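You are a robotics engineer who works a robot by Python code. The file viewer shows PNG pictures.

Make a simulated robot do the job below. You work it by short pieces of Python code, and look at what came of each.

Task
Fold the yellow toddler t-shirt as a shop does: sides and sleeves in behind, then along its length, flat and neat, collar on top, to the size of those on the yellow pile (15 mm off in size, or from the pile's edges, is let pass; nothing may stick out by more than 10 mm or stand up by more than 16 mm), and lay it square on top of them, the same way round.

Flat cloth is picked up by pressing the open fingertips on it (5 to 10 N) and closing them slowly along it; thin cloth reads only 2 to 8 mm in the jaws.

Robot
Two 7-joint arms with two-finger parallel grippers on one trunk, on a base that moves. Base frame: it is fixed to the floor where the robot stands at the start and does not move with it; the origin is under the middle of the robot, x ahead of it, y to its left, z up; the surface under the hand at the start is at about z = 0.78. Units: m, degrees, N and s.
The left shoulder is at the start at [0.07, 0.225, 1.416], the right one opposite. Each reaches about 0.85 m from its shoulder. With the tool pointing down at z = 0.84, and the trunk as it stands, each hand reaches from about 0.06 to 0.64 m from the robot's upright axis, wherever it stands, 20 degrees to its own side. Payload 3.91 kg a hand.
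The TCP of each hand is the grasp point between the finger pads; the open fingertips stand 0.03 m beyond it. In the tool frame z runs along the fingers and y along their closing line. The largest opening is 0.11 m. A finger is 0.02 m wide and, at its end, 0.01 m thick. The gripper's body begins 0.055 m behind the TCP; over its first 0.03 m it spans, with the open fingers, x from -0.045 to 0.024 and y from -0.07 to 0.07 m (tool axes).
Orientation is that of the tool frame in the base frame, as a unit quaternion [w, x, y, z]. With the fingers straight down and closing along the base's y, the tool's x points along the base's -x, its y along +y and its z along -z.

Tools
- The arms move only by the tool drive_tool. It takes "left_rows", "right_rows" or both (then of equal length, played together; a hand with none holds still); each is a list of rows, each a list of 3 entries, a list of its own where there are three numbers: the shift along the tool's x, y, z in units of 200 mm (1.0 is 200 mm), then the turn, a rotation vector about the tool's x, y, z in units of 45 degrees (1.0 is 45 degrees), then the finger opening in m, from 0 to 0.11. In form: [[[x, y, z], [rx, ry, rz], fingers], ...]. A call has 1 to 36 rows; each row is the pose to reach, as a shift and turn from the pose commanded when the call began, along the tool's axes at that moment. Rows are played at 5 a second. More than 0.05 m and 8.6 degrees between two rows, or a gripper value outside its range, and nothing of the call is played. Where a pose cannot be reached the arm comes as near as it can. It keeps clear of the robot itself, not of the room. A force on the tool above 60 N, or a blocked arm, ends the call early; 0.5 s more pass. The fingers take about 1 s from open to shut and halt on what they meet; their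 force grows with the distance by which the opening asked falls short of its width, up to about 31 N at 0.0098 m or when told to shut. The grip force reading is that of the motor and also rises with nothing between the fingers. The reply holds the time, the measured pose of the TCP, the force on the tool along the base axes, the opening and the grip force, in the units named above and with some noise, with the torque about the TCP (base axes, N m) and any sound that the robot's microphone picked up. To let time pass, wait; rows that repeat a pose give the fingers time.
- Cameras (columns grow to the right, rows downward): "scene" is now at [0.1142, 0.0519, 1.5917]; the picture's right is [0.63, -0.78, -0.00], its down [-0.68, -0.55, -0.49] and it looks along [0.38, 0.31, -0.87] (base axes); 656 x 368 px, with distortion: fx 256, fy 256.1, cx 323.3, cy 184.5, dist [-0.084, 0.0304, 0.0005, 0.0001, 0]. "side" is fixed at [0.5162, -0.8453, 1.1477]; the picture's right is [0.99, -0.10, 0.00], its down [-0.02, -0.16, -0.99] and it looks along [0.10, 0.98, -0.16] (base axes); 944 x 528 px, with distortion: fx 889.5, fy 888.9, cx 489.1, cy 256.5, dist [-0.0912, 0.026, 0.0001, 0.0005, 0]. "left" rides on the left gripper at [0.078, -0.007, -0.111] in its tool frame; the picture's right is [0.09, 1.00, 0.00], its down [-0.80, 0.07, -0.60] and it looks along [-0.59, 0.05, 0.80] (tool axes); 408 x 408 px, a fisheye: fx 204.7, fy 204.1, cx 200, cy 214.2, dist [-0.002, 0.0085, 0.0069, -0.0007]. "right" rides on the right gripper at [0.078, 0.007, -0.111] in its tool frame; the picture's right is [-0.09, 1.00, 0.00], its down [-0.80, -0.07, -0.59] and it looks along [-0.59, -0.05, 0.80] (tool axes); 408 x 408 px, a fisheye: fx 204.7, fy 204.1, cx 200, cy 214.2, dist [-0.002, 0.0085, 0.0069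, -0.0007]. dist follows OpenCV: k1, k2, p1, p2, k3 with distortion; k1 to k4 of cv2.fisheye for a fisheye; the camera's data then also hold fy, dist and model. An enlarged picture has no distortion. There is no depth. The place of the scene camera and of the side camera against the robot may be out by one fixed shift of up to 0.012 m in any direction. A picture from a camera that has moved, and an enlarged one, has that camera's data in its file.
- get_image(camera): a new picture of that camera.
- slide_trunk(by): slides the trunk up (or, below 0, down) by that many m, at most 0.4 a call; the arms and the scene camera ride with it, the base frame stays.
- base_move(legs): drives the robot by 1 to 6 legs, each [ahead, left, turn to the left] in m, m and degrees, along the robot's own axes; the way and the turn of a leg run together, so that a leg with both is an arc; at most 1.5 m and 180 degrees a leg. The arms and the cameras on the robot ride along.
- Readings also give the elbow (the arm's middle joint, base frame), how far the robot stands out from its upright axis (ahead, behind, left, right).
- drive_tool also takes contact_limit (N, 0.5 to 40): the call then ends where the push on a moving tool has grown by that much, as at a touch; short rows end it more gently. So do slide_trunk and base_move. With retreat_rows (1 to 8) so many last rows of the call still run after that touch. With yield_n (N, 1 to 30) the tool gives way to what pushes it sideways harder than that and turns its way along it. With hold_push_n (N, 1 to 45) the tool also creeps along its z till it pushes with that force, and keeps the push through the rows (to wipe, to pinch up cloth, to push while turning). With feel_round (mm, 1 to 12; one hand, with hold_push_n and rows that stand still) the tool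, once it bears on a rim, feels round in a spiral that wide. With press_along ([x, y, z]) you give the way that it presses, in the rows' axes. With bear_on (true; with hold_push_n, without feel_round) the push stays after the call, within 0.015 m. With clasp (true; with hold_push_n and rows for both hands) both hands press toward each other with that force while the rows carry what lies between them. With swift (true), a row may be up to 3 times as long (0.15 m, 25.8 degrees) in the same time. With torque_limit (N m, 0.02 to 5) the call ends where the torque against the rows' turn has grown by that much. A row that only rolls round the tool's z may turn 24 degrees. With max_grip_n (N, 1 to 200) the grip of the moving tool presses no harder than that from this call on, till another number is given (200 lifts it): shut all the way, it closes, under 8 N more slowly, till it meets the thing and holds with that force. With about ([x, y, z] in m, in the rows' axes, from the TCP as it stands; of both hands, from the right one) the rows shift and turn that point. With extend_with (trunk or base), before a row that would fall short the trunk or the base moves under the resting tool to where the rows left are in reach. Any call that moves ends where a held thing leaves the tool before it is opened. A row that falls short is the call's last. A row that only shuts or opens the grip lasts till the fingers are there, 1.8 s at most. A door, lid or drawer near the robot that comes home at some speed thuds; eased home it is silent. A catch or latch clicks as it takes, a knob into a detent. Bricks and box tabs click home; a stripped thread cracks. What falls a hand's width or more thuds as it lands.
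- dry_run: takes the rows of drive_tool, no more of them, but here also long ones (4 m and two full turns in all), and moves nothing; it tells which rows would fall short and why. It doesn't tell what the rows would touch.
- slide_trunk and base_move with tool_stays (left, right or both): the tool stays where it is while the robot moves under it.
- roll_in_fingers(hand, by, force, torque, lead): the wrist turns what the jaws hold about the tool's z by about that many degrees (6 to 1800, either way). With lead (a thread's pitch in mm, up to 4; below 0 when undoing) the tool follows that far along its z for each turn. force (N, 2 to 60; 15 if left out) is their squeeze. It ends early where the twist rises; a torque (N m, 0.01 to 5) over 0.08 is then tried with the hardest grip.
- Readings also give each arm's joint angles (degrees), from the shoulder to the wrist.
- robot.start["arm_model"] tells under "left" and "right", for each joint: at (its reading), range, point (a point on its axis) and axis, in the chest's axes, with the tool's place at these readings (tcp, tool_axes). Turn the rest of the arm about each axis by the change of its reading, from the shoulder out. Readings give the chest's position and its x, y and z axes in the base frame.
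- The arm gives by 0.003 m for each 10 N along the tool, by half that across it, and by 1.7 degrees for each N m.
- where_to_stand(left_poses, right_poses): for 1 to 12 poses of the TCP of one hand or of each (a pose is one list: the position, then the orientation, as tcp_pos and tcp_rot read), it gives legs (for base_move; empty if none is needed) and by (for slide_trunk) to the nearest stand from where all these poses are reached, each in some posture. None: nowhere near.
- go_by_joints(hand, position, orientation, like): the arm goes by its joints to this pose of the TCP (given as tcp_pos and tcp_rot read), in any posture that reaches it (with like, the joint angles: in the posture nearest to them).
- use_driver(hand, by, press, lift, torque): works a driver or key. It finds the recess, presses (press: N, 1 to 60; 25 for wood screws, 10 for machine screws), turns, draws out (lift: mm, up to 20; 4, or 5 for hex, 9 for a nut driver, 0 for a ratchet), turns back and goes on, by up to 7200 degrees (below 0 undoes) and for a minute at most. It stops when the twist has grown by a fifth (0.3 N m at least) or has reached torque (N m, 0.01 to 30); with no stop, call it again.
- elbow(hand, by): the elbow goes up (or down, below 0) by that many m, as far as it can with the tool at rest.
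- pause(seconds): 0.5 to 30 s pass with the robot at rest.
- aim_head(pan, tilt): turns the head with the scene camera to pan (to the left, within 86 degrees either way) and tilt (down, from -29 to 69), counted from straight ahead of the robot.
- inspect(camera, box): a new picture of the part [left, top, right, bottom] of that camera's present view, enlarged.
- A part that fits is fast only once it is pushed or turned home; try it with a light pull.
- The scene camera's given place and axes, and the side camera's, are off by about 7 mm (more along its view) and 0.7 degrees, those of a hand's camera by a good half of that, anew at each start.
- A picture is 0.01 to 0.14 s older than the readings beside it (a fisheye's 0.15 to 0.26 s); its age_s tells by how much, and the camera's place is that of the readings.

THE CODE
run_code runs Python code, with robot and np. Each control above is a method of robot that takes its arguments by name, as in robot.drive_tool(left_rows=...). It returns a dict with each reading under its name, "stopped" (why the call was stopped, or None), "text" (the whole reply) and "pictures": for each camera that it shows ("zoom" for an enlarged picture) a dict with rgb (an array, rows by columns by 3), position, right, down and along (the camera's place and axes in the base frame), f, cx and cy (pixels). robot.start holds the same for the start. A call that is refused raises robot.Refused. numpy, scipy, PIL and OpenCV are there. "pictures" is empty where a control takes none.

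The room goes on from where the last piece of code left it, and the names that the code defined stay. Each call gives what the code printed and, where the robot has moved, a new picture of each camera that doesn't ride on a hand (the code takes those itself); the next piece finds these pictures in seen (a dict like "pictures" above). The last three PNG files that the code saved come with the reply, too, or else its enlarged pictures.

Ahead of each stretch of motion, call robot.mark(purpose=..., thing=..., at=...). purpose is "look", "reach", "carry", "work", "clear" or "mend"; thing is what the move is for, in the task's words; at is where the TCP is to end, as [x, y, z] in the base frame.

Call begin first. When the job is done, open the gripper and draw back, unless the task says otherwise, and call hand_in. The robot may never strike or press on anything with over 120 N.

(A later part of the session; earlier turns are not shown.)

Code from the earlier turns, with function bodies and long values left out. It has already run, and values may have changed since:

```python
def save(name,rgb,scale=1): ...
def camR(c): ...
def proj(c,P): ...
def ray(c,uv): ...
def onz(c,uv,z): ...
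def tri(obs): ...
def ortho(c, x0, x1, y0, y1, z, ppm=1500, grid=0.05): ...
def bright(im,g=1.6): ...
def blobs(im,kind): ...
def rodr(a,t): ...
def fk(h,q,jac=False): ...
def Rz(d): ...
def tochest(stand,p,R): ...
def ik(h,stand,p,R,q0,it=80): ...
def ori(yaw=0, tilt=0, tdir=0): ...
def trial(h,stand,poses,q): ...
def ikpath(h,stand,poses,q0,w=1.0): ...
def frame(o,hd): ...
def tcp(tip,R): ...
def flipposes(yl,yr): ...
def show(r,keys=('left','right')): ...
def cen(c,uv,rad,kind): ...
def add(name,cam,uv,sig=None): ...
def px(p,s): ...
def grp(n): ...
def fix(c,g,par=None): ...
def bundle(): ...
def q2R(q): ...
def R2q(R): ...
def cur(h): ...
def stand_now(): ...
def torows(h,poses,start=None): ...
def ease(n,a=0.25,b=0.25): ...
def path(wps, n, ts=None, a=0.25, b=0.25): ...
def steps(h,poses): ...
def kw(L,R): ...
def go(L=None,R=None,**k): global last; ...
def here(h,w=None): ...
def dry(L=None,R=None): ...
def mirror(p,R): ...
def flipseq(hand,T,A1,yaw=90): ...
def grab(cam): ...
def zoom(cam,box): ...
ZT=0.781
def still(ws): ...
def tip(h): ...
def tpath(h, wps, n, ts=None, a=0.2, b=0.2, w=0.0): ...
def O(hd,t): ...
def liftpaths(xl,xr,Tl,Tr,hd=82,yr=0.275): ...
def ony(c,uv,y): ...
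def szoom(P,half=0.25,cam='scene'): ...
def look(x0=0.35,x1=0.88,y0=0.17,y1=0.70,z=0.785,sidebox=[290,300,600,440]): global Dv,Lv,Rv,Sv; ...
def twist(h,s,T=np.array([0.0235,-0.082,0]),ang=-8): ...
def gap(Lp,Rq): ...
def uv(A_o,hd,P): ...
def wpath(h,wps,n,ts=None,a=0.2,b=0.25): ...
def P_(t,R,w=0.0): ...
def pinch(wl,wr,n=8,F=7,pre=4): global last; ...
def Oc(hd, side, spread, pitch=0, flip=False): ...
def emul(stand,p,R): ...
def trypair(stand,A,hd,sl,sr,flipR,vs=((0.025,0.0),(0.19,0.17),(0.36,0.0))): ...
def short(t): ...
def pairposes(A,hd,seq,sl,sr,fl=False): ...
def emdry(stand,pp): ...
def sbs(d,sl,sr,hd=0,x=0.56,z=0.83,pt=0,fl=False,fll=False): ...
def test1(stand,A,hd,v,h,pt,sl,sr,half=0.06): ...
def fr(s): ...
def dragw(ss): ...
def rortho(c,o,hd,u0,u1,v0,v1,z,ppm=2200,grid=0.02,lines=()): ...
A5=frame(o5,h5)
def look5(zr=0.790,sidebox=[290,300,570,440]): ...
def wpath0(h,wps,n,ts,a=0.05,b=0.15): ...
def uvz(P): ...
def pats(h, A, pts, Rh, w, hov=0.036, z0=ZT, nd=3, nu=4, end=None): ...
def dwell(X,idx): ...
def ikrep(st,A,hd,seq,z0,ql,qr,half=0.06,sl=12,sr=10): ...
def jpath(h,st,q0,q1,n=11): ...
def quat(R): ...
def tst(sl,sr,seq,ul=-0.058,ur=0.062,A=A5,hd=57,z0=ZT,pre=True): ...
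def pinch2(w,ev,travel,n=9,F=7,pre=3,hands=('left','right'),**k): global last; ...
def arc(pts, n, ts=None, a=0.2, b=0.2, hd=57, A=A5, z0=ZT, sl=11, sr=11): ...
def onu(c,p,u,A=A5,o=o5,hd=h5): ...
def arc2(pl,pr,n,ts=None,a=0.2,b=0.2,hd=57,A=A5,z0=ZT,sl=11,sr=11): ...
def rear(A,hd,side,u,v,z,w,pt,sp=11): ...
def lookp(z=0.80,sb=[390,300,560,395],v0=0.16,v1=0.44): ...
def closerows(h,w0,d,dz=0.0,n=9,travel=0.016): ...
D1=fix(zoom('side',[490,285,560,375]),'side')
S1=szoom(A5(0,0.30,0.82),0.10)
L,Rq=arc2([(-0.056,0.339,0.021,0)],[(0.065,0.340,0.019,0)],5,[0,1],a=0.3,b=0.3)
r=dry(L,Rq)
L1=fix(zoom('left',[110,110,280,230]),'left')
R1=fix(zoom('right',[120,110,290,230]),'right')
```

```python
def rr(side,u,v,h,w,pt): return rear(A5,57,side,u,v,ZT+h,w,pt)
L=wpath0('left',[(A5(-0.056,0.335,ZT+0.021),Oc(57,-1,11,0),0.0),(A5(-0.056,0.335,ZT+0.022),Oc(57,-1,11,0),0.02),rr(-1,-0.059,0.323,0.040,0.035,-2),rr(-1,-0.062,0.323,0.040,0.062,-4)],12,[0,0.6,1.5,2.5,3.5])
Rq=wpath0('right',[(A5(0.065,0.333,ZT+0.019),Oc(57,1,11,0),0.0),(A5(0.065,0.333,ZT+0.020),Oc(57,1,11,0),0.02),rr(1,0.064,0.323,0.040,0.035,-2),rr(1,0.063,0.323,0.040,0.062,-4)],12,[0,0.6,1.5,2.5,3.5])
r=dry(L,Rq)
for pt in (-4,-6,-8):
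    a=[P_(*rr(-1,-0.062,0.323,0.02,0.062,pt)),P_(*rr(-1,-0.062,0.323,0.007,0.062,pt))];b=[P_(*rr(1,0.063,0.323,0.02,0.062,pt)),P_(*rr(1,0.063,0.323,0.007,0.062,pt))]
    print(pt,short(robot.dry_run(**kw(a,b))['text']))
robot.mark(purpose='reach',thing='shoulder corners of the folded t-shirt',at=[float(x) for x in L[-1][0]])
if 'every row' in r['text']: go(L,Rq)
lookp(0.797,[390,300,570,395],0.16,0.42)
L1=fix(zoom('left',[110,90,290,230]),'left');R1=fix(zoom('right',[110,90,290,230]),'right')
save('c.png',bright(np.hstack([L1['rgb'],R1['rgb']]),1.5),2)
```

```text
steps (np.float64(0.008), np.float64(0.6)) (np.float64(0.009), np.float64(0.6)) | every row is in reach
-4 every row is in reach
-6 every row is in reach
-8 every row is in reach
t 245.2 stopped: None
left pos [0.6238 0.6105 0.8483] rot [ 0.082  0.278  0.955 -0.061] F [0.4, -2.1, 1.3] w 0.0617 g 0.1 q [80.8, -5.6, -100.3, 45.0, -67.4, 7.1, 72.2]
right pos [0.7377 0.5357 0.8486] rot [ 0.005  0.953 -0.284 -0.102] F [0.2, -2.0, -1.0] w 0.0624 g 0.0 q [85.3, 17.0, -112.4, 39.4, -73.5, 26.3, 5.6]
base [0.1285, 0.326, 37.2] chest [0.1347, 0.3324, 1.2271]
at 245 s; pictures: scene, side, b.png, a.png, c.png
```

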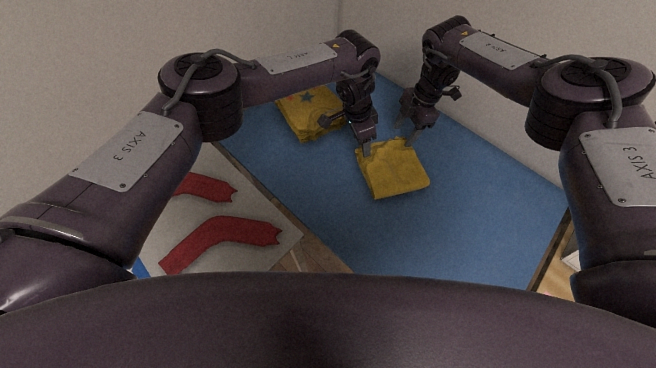

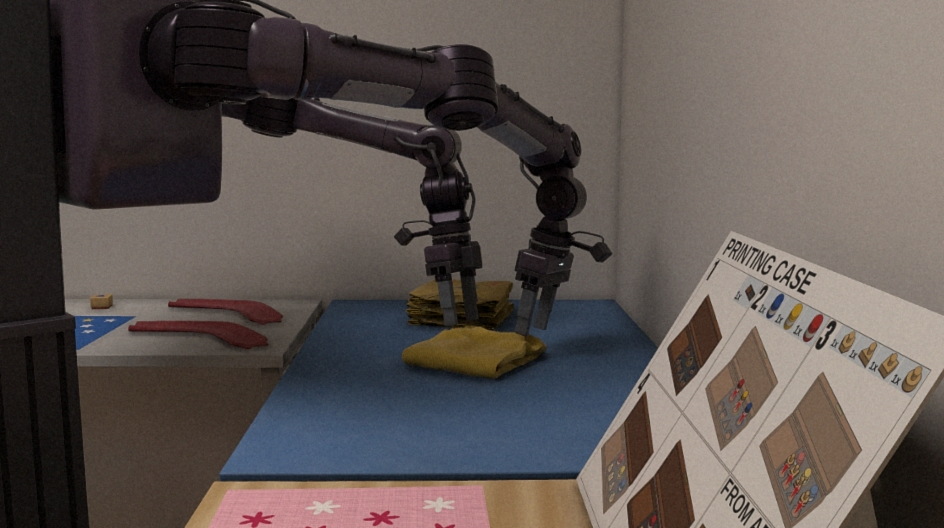

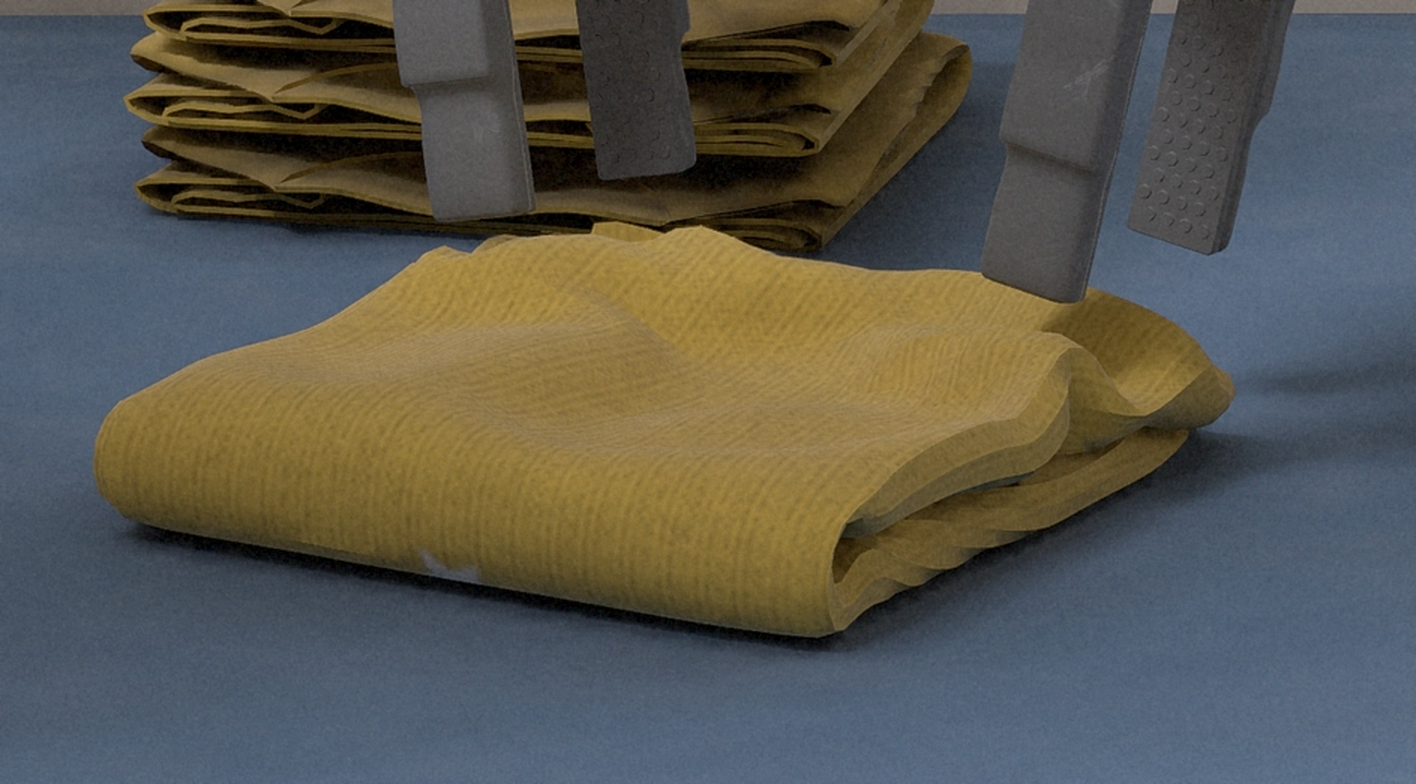

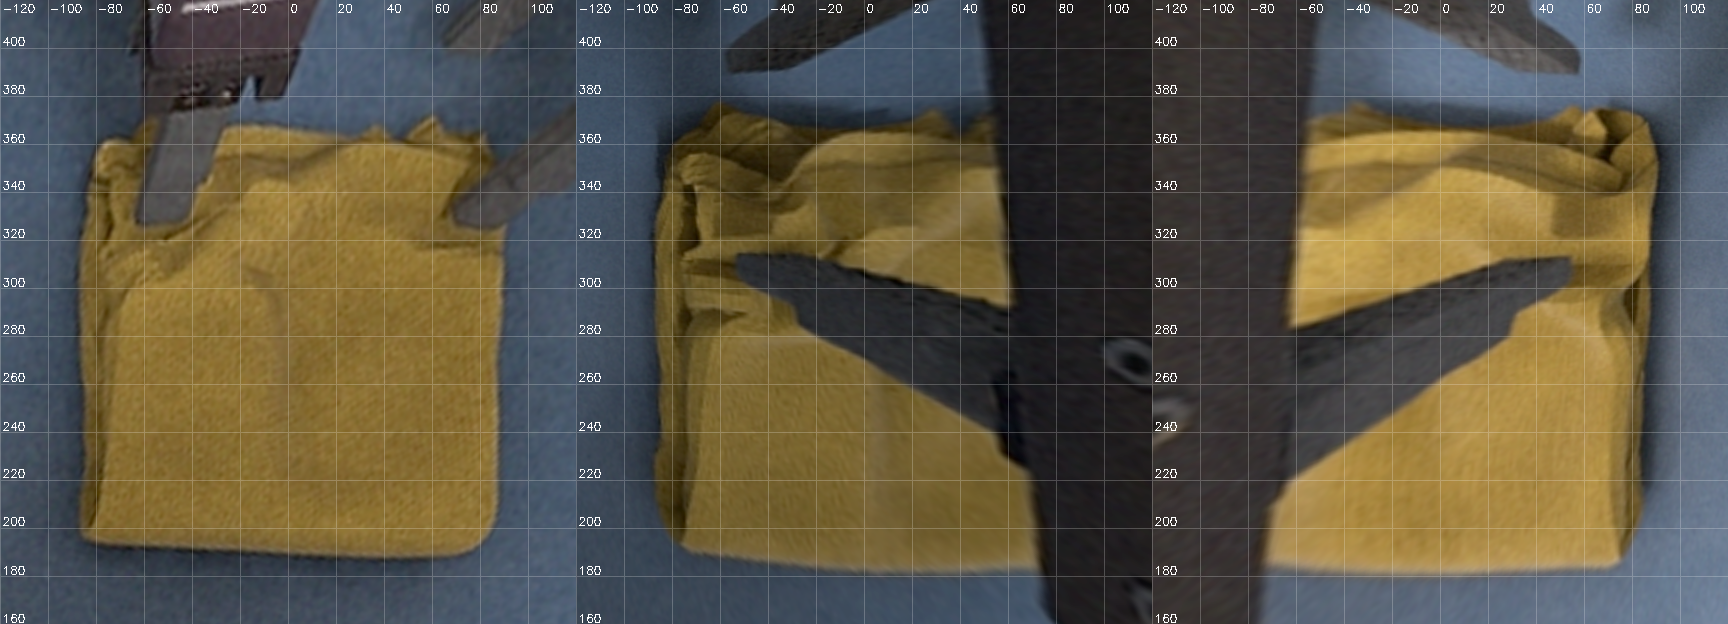

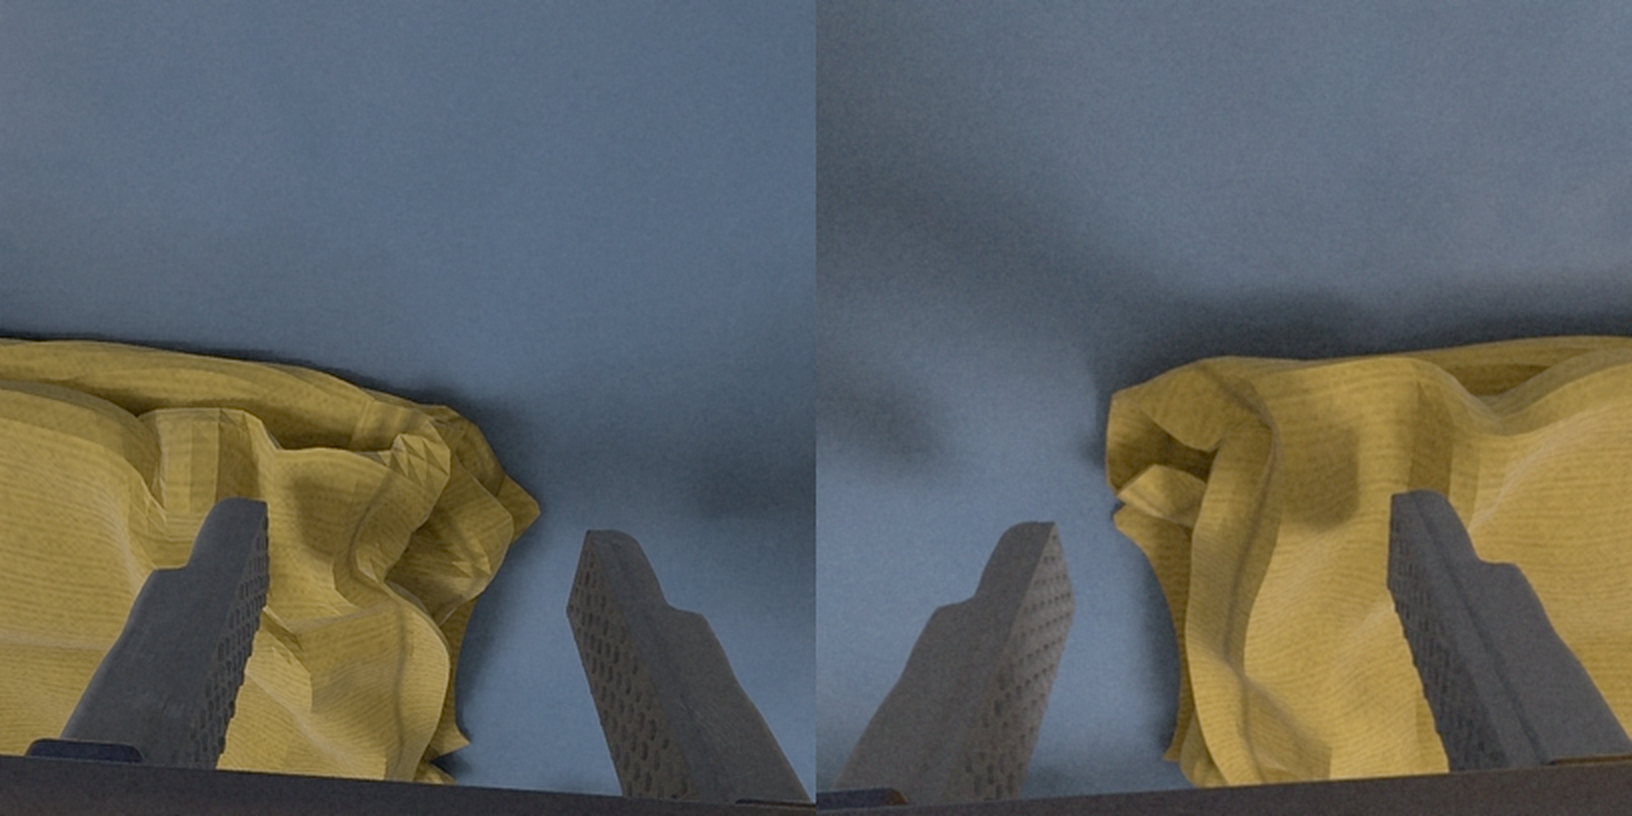

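```python
L=wpath('left',[rr(-1,-0.062,0.323,0.022,0.058,-5),rr(-1,-0.062,0.323,0.0065,0.058,-5)],6,[0,1,2])
Rq=wpath('right',[rr(1,0.063,0.320,0.022,0.058,-5),rr(1,0.063,0.320,0.0065,0.058,-5)],6,[0,1,2])
L.append(L[-1]);Rq.append(Rq[-1])
r=dry(L,Rq)
if 'every row' in r['text']: go(L,Rq)
print(uvz(tip('left')),uvz(tip('right')))
lookp(0.790,[430,305,570,385],0.26,0.42)
L1=fix(zoom('left',[110,110,290,230]),'left');R1=fix(zoom('right',[110,110,290,230]),'right')
save('c.png',bright(np.hstack([L1['rgb'],R1['rgb']]),1.5),2)
```

```text
steps (np.float64(0.0074), np.float64(0.4)) (np.float64(0.0077), np.float64(0.4)) | every row is in reach
t 246.6 stopped: None
left pos [0.6237 0.609  0.8151] rot [ 0.081  0.278  0.955 -0.068] F [-0.5, -0.8, 3.5] w 0.0588 g 0.1 q [77.2, -8.7, -102.5, 38.0, -64.8, 8.8, 68.9]
right pos [0.7369 0.532  0.8162] rot [ 0.015  0.953 -0.284 -0.105] F [0.8, 0.1, 4.6] w 0.0583 g 0.4 q [81.2, 11.9, -116.4, 30.2, -71.8, 30.4, 3.0]
base [0.1285, 0.326, 37.2] chest [0.1339, 0.3322, 1.2273]
[-0.0615  0.3521  0.0048] [0.0639 0.349  0.0059]
at 247 s; pictures: scene, side, b.png, a.png, c.png
```

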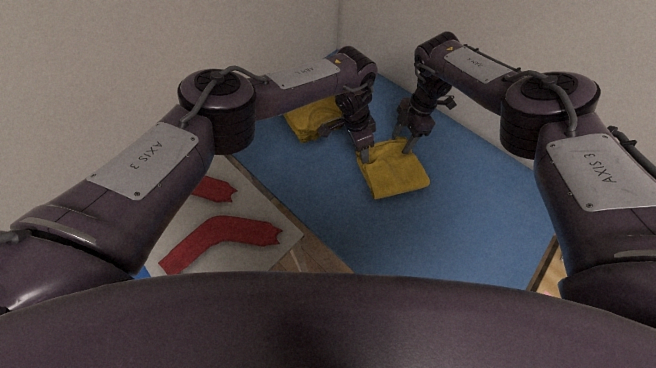

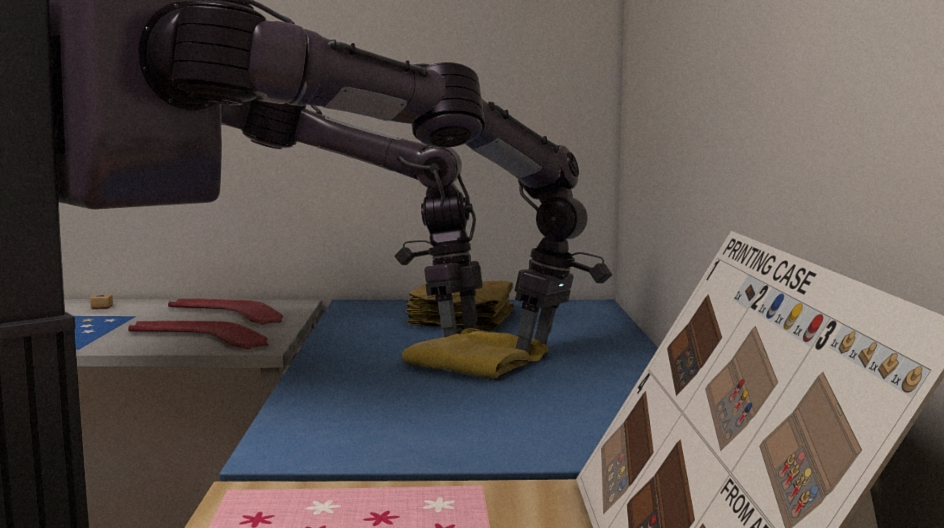

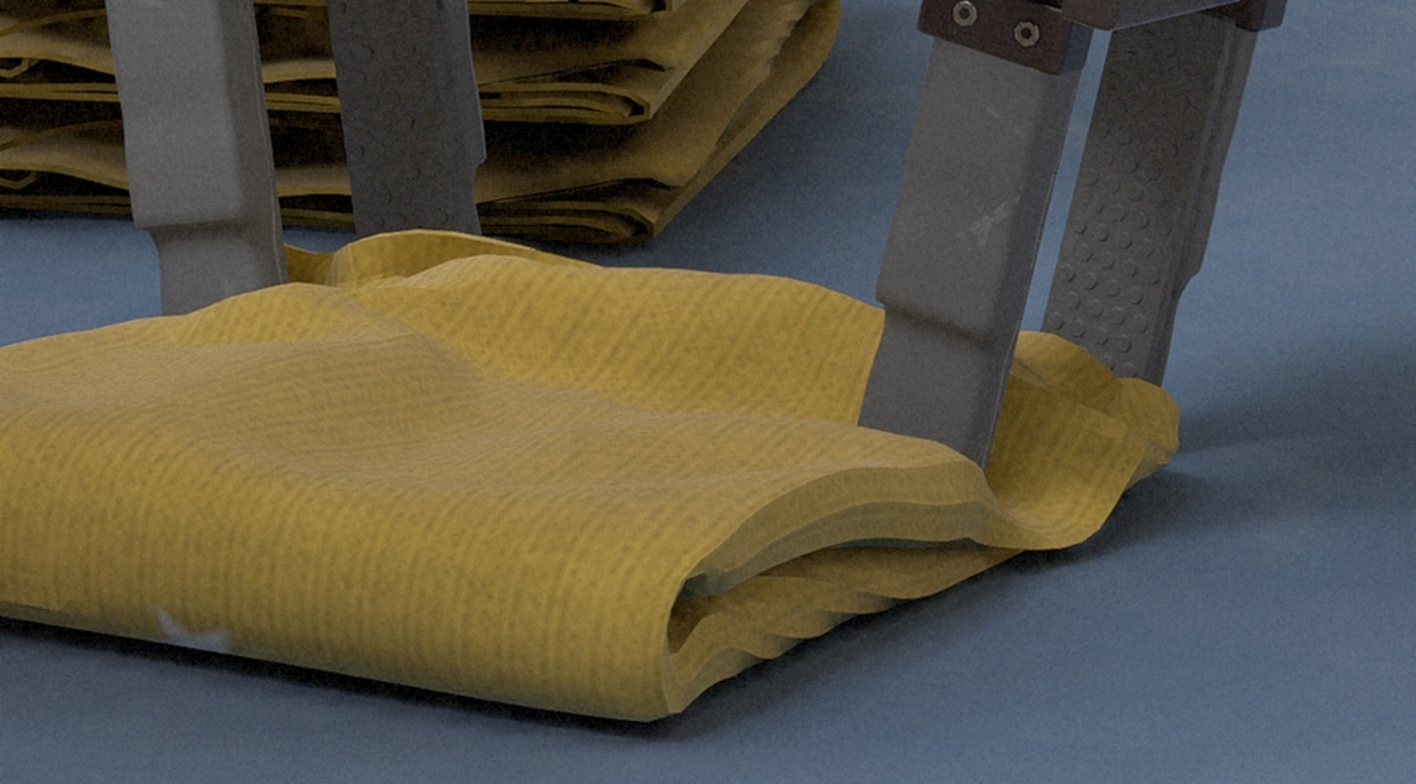

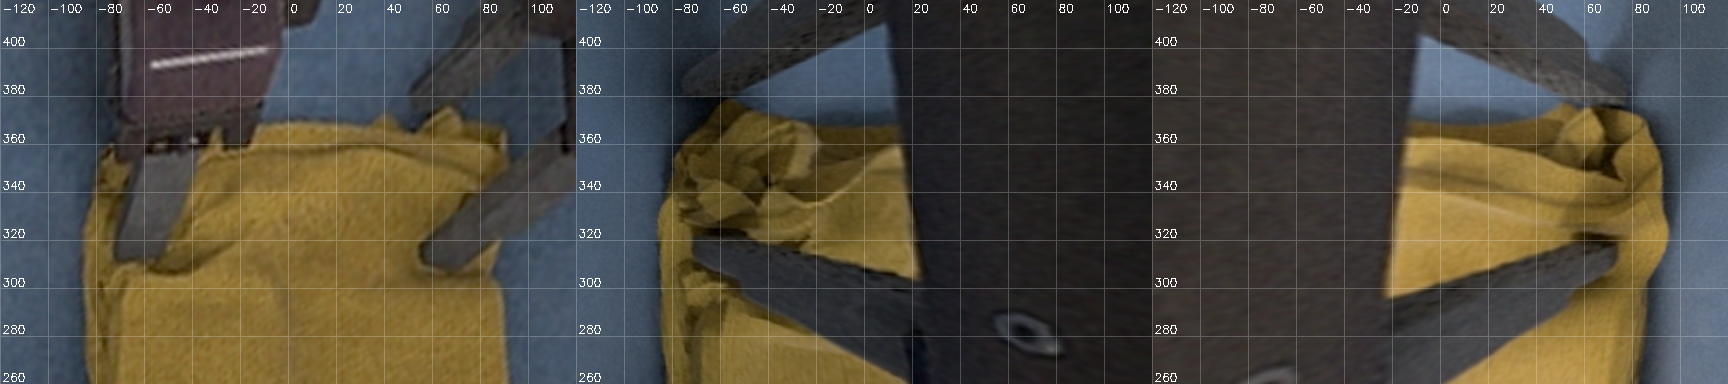

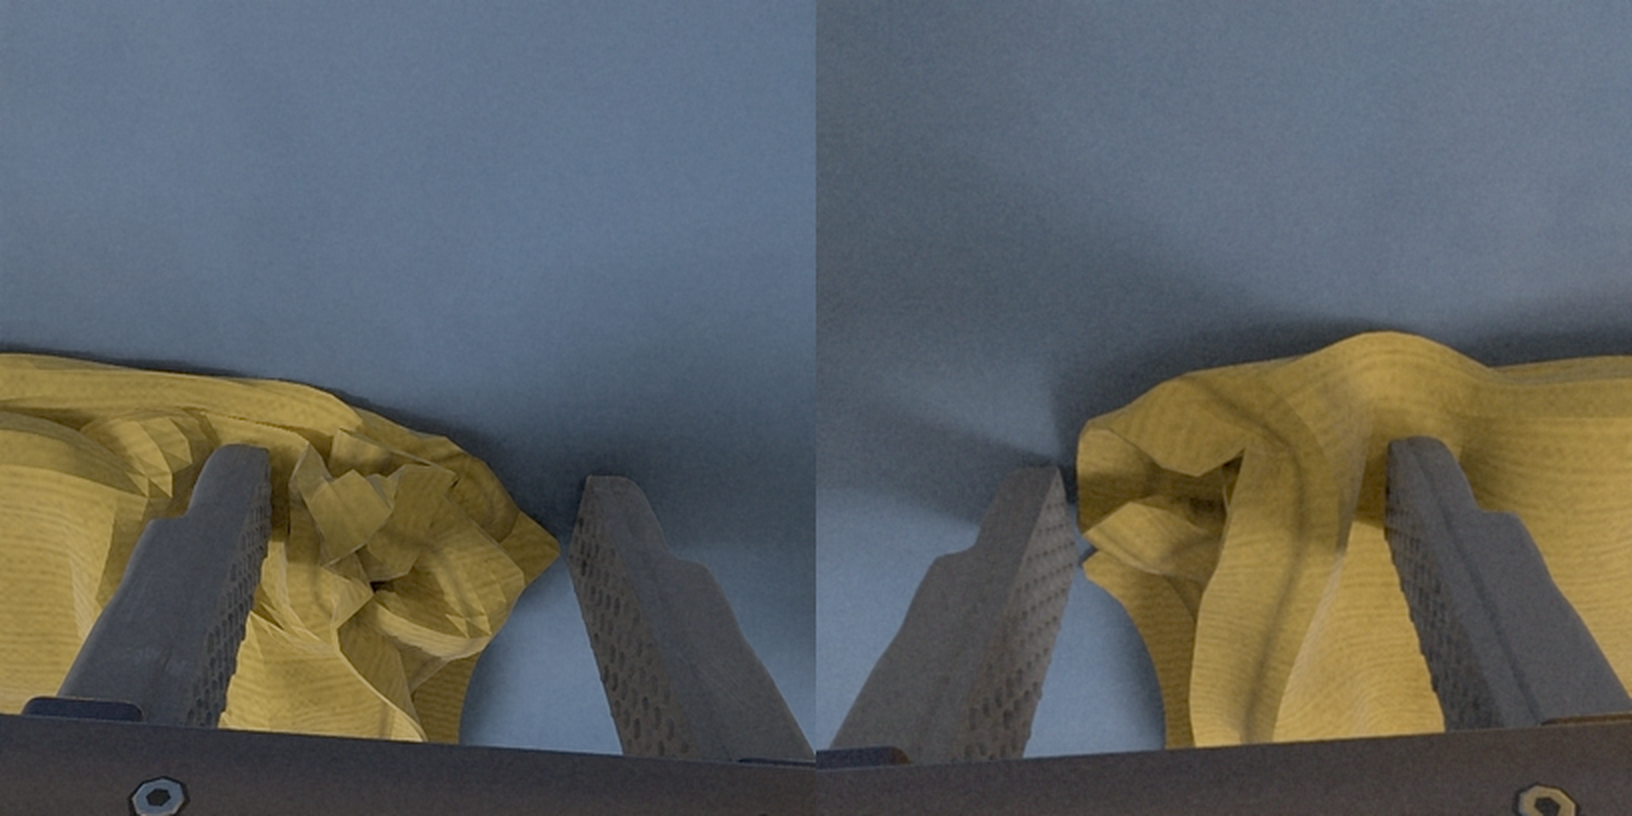

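```python
def closeseq(side,u,v,h,w0,wend,n=12):
    out=[]
    ws=list(np.linspace(w0,0,n+1)[1:])+[0,0]
    for w in ws:
        wg=max(w,wend);s=(w0-wg)/(w0-wend)
        t,R,_=rr(side,u,v,h-0.001*s,wg,-5-3*s);out.append((tcp(t,R),R,float(w)))
    return out
L=closeseq(-1,-0.062,0.323,0.006,0.058,0.013);Rq=closeseq(1,0.063,0.320,0.0062,0.058,0.013)
r=dry(L,Rq)
robot.mark(purpose='work',thing='shoulder corners of the folded t-shirt',at=[float(x) for x in L[-1][0]])
if 'every row' in r['text']: go(L,Rq)
print(uvz(tip('left')),uvz(tip('right')))
lookp(0.790,[430,305,570,385],0.26,0.42)
L1=fix(zoom('left',[130,120,280,230]),'left');R1=fix(zoom('right',[120,120,270,230]),'right')
save('c.png',bright(np.hstack([L1['rgb'],R1['rgb']]),1.5),2)
```

```text
steps (np.float64(0.0028), np.float64(0.5)) (np.float64(0.0034), np.float64(0.4)) | every row is in reach
t 254.8 stopped: None
left pos [0.6127 0.5919 0.8152] rot [ 0.072  0.278  0.953 -0.094] F [1.1, 0.4, 6.0] w 0.0086 g 10.1 q [76.6, -8.2, -100.9, 40.0, -66.5, 9.3, 69.8]
right pos [0.7251 0.5156 0.817 ] rot [ 0.041  0.949 -0.292 -0.11 ] F [1.4, 1.2, 9.4] w 0.0065 g 25.6 q [81.6, 14.9, -114.4, 35.4, -74.7, 27.6, 4.4]
base [0.1285, 0.326, 37.2] chest [0.1333, 0.3319, 1.2272]
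[-0.0615  0.3301  0.005 ] [0.063  0.3273 0.0068]
at 255 s; pictures: scene, side, b.png, a.png, c.png
```

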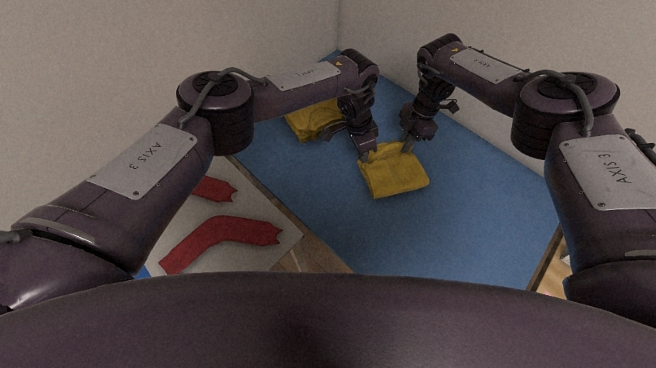

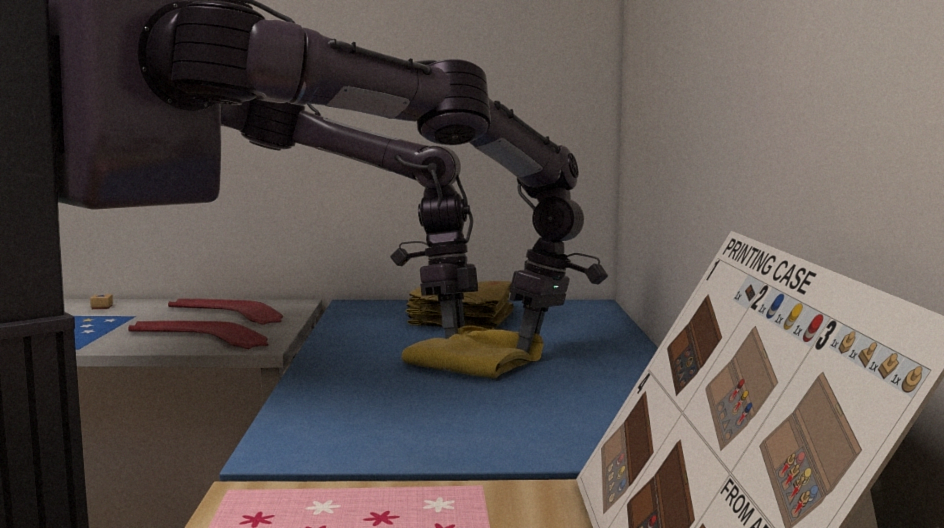

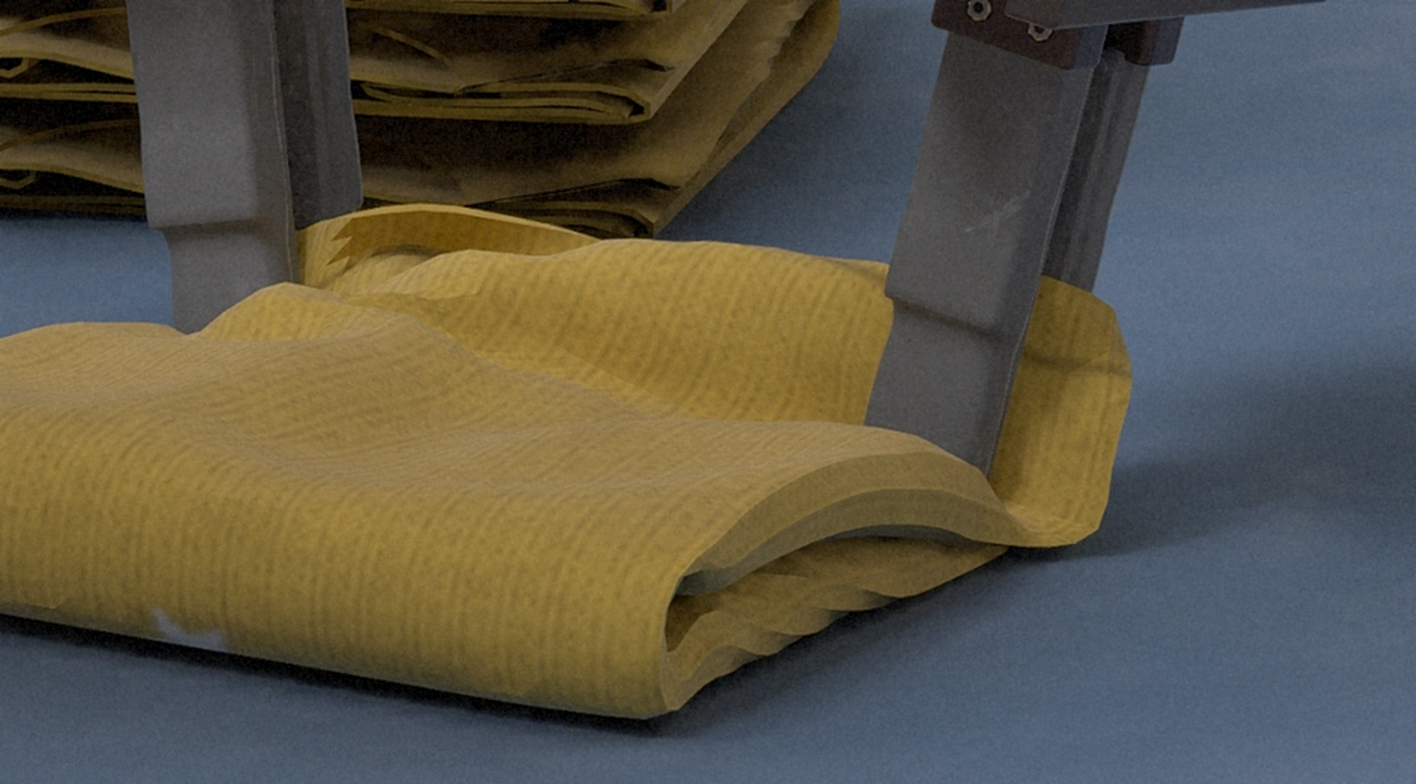

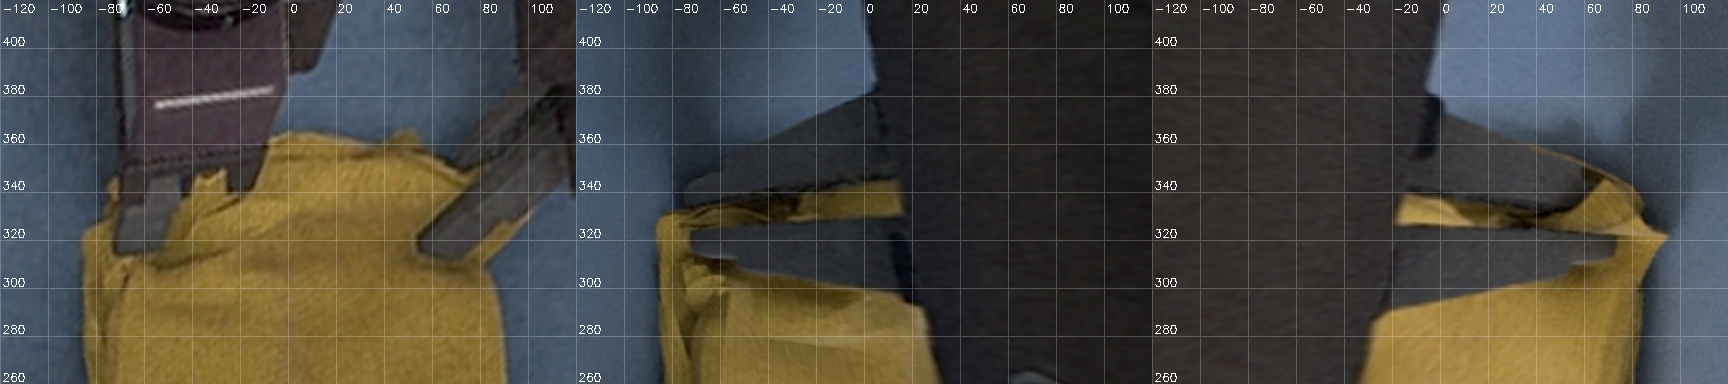

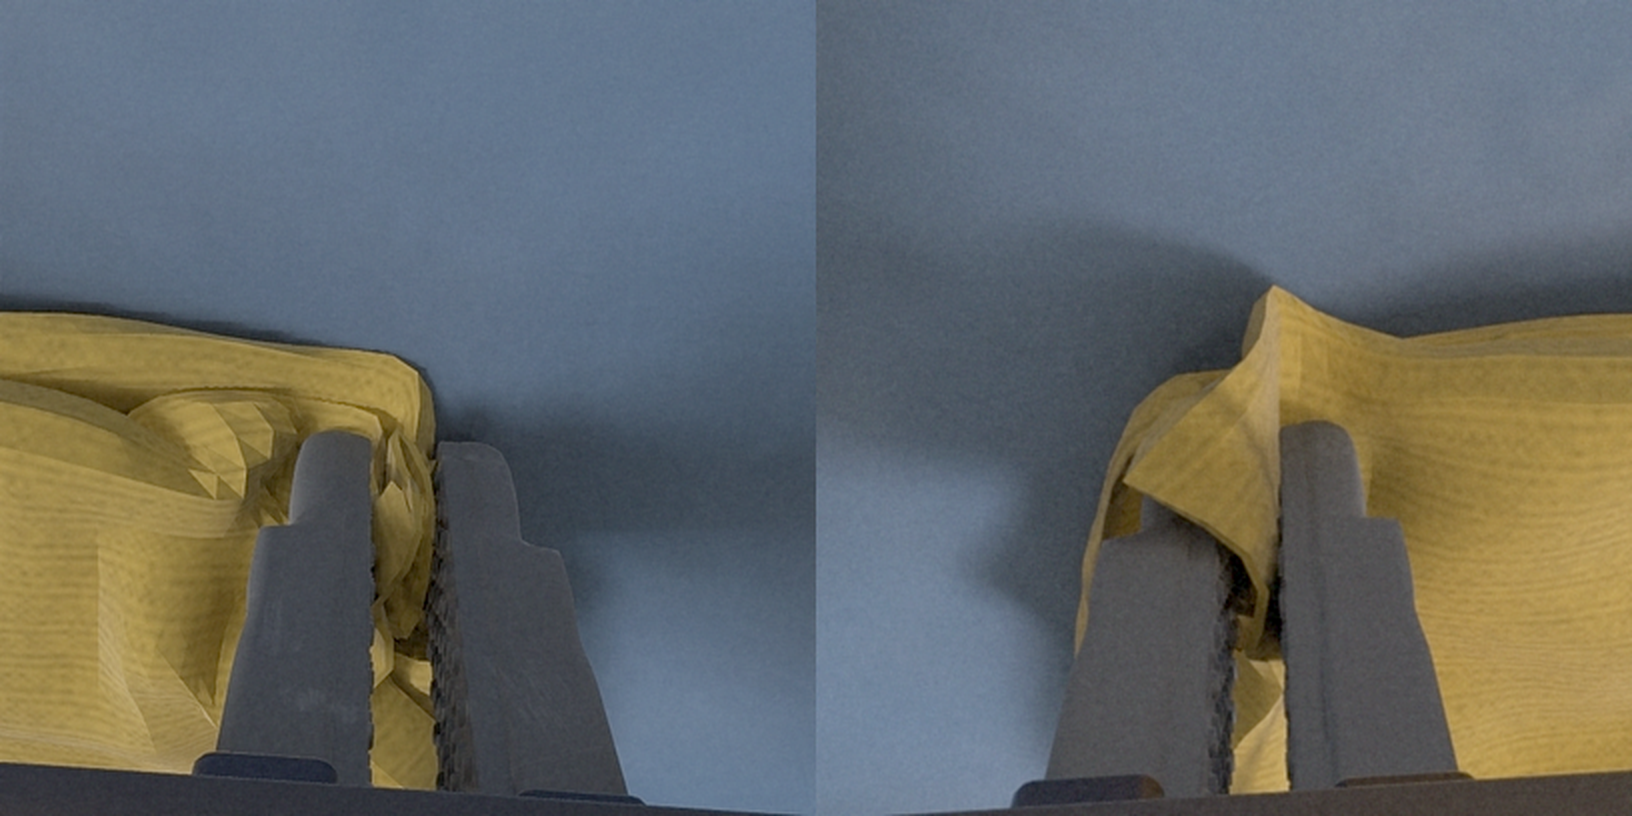

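```python
L,Rq=arc2([(-0.0615,0.326,0.036,-4)],[(0.063,0.323,0.037,-4)],5,[0,1],a=0.3,b=0.2)
r=dry(L,Rq)
robot.mark(purpose='carry',thing='folded yellow t-shirt',at=[float(x) for x in L[-1][0]])
if 'every row' in r['text']: go(L,Rq)
lookp(0.790,[430,295,570,385],0.26,0.42)
L1=fix(zoom('left',[130,110,280,230]),'left');R1=fix(zoom('right',[120,110,270,230]),'right')
save('c.png',bright(np.hstack([L1['rgb'],R1['rgb']]),1.5),2)
```

```text
steps (np.float64(0.0076), np.float64(1.0)) (np.float64(0.0074), np.float64(1.0)) | every row is in reach
t 257.0 stopped: None
left pos [0.6079 0.5864 0.8451] rot [ 0.082  0.278  0.955 -0.06 ] F [-0.2, 0.7, 1.8] w 0.0079 g 7.6 q [79.2, -2.8, -97.6, 53.6, -68.0, 1.7, 76.5]
right pos [0.7207 0.5095 0.8427] rot [ 0.007  0.953 -0.283 -0.104] F [0.4, -0.9, 0.6] w 0.006 g 25.3 q [84.6, 26.1, -107.4, 53.5, -73.2, 19.2, 9.4]
base [0.1285, 0.326, 37.2] chest [0.1347, 0.3323, 1.2271]
at 257 s; pictures: scene, side, b.png, a.png, c.png
```

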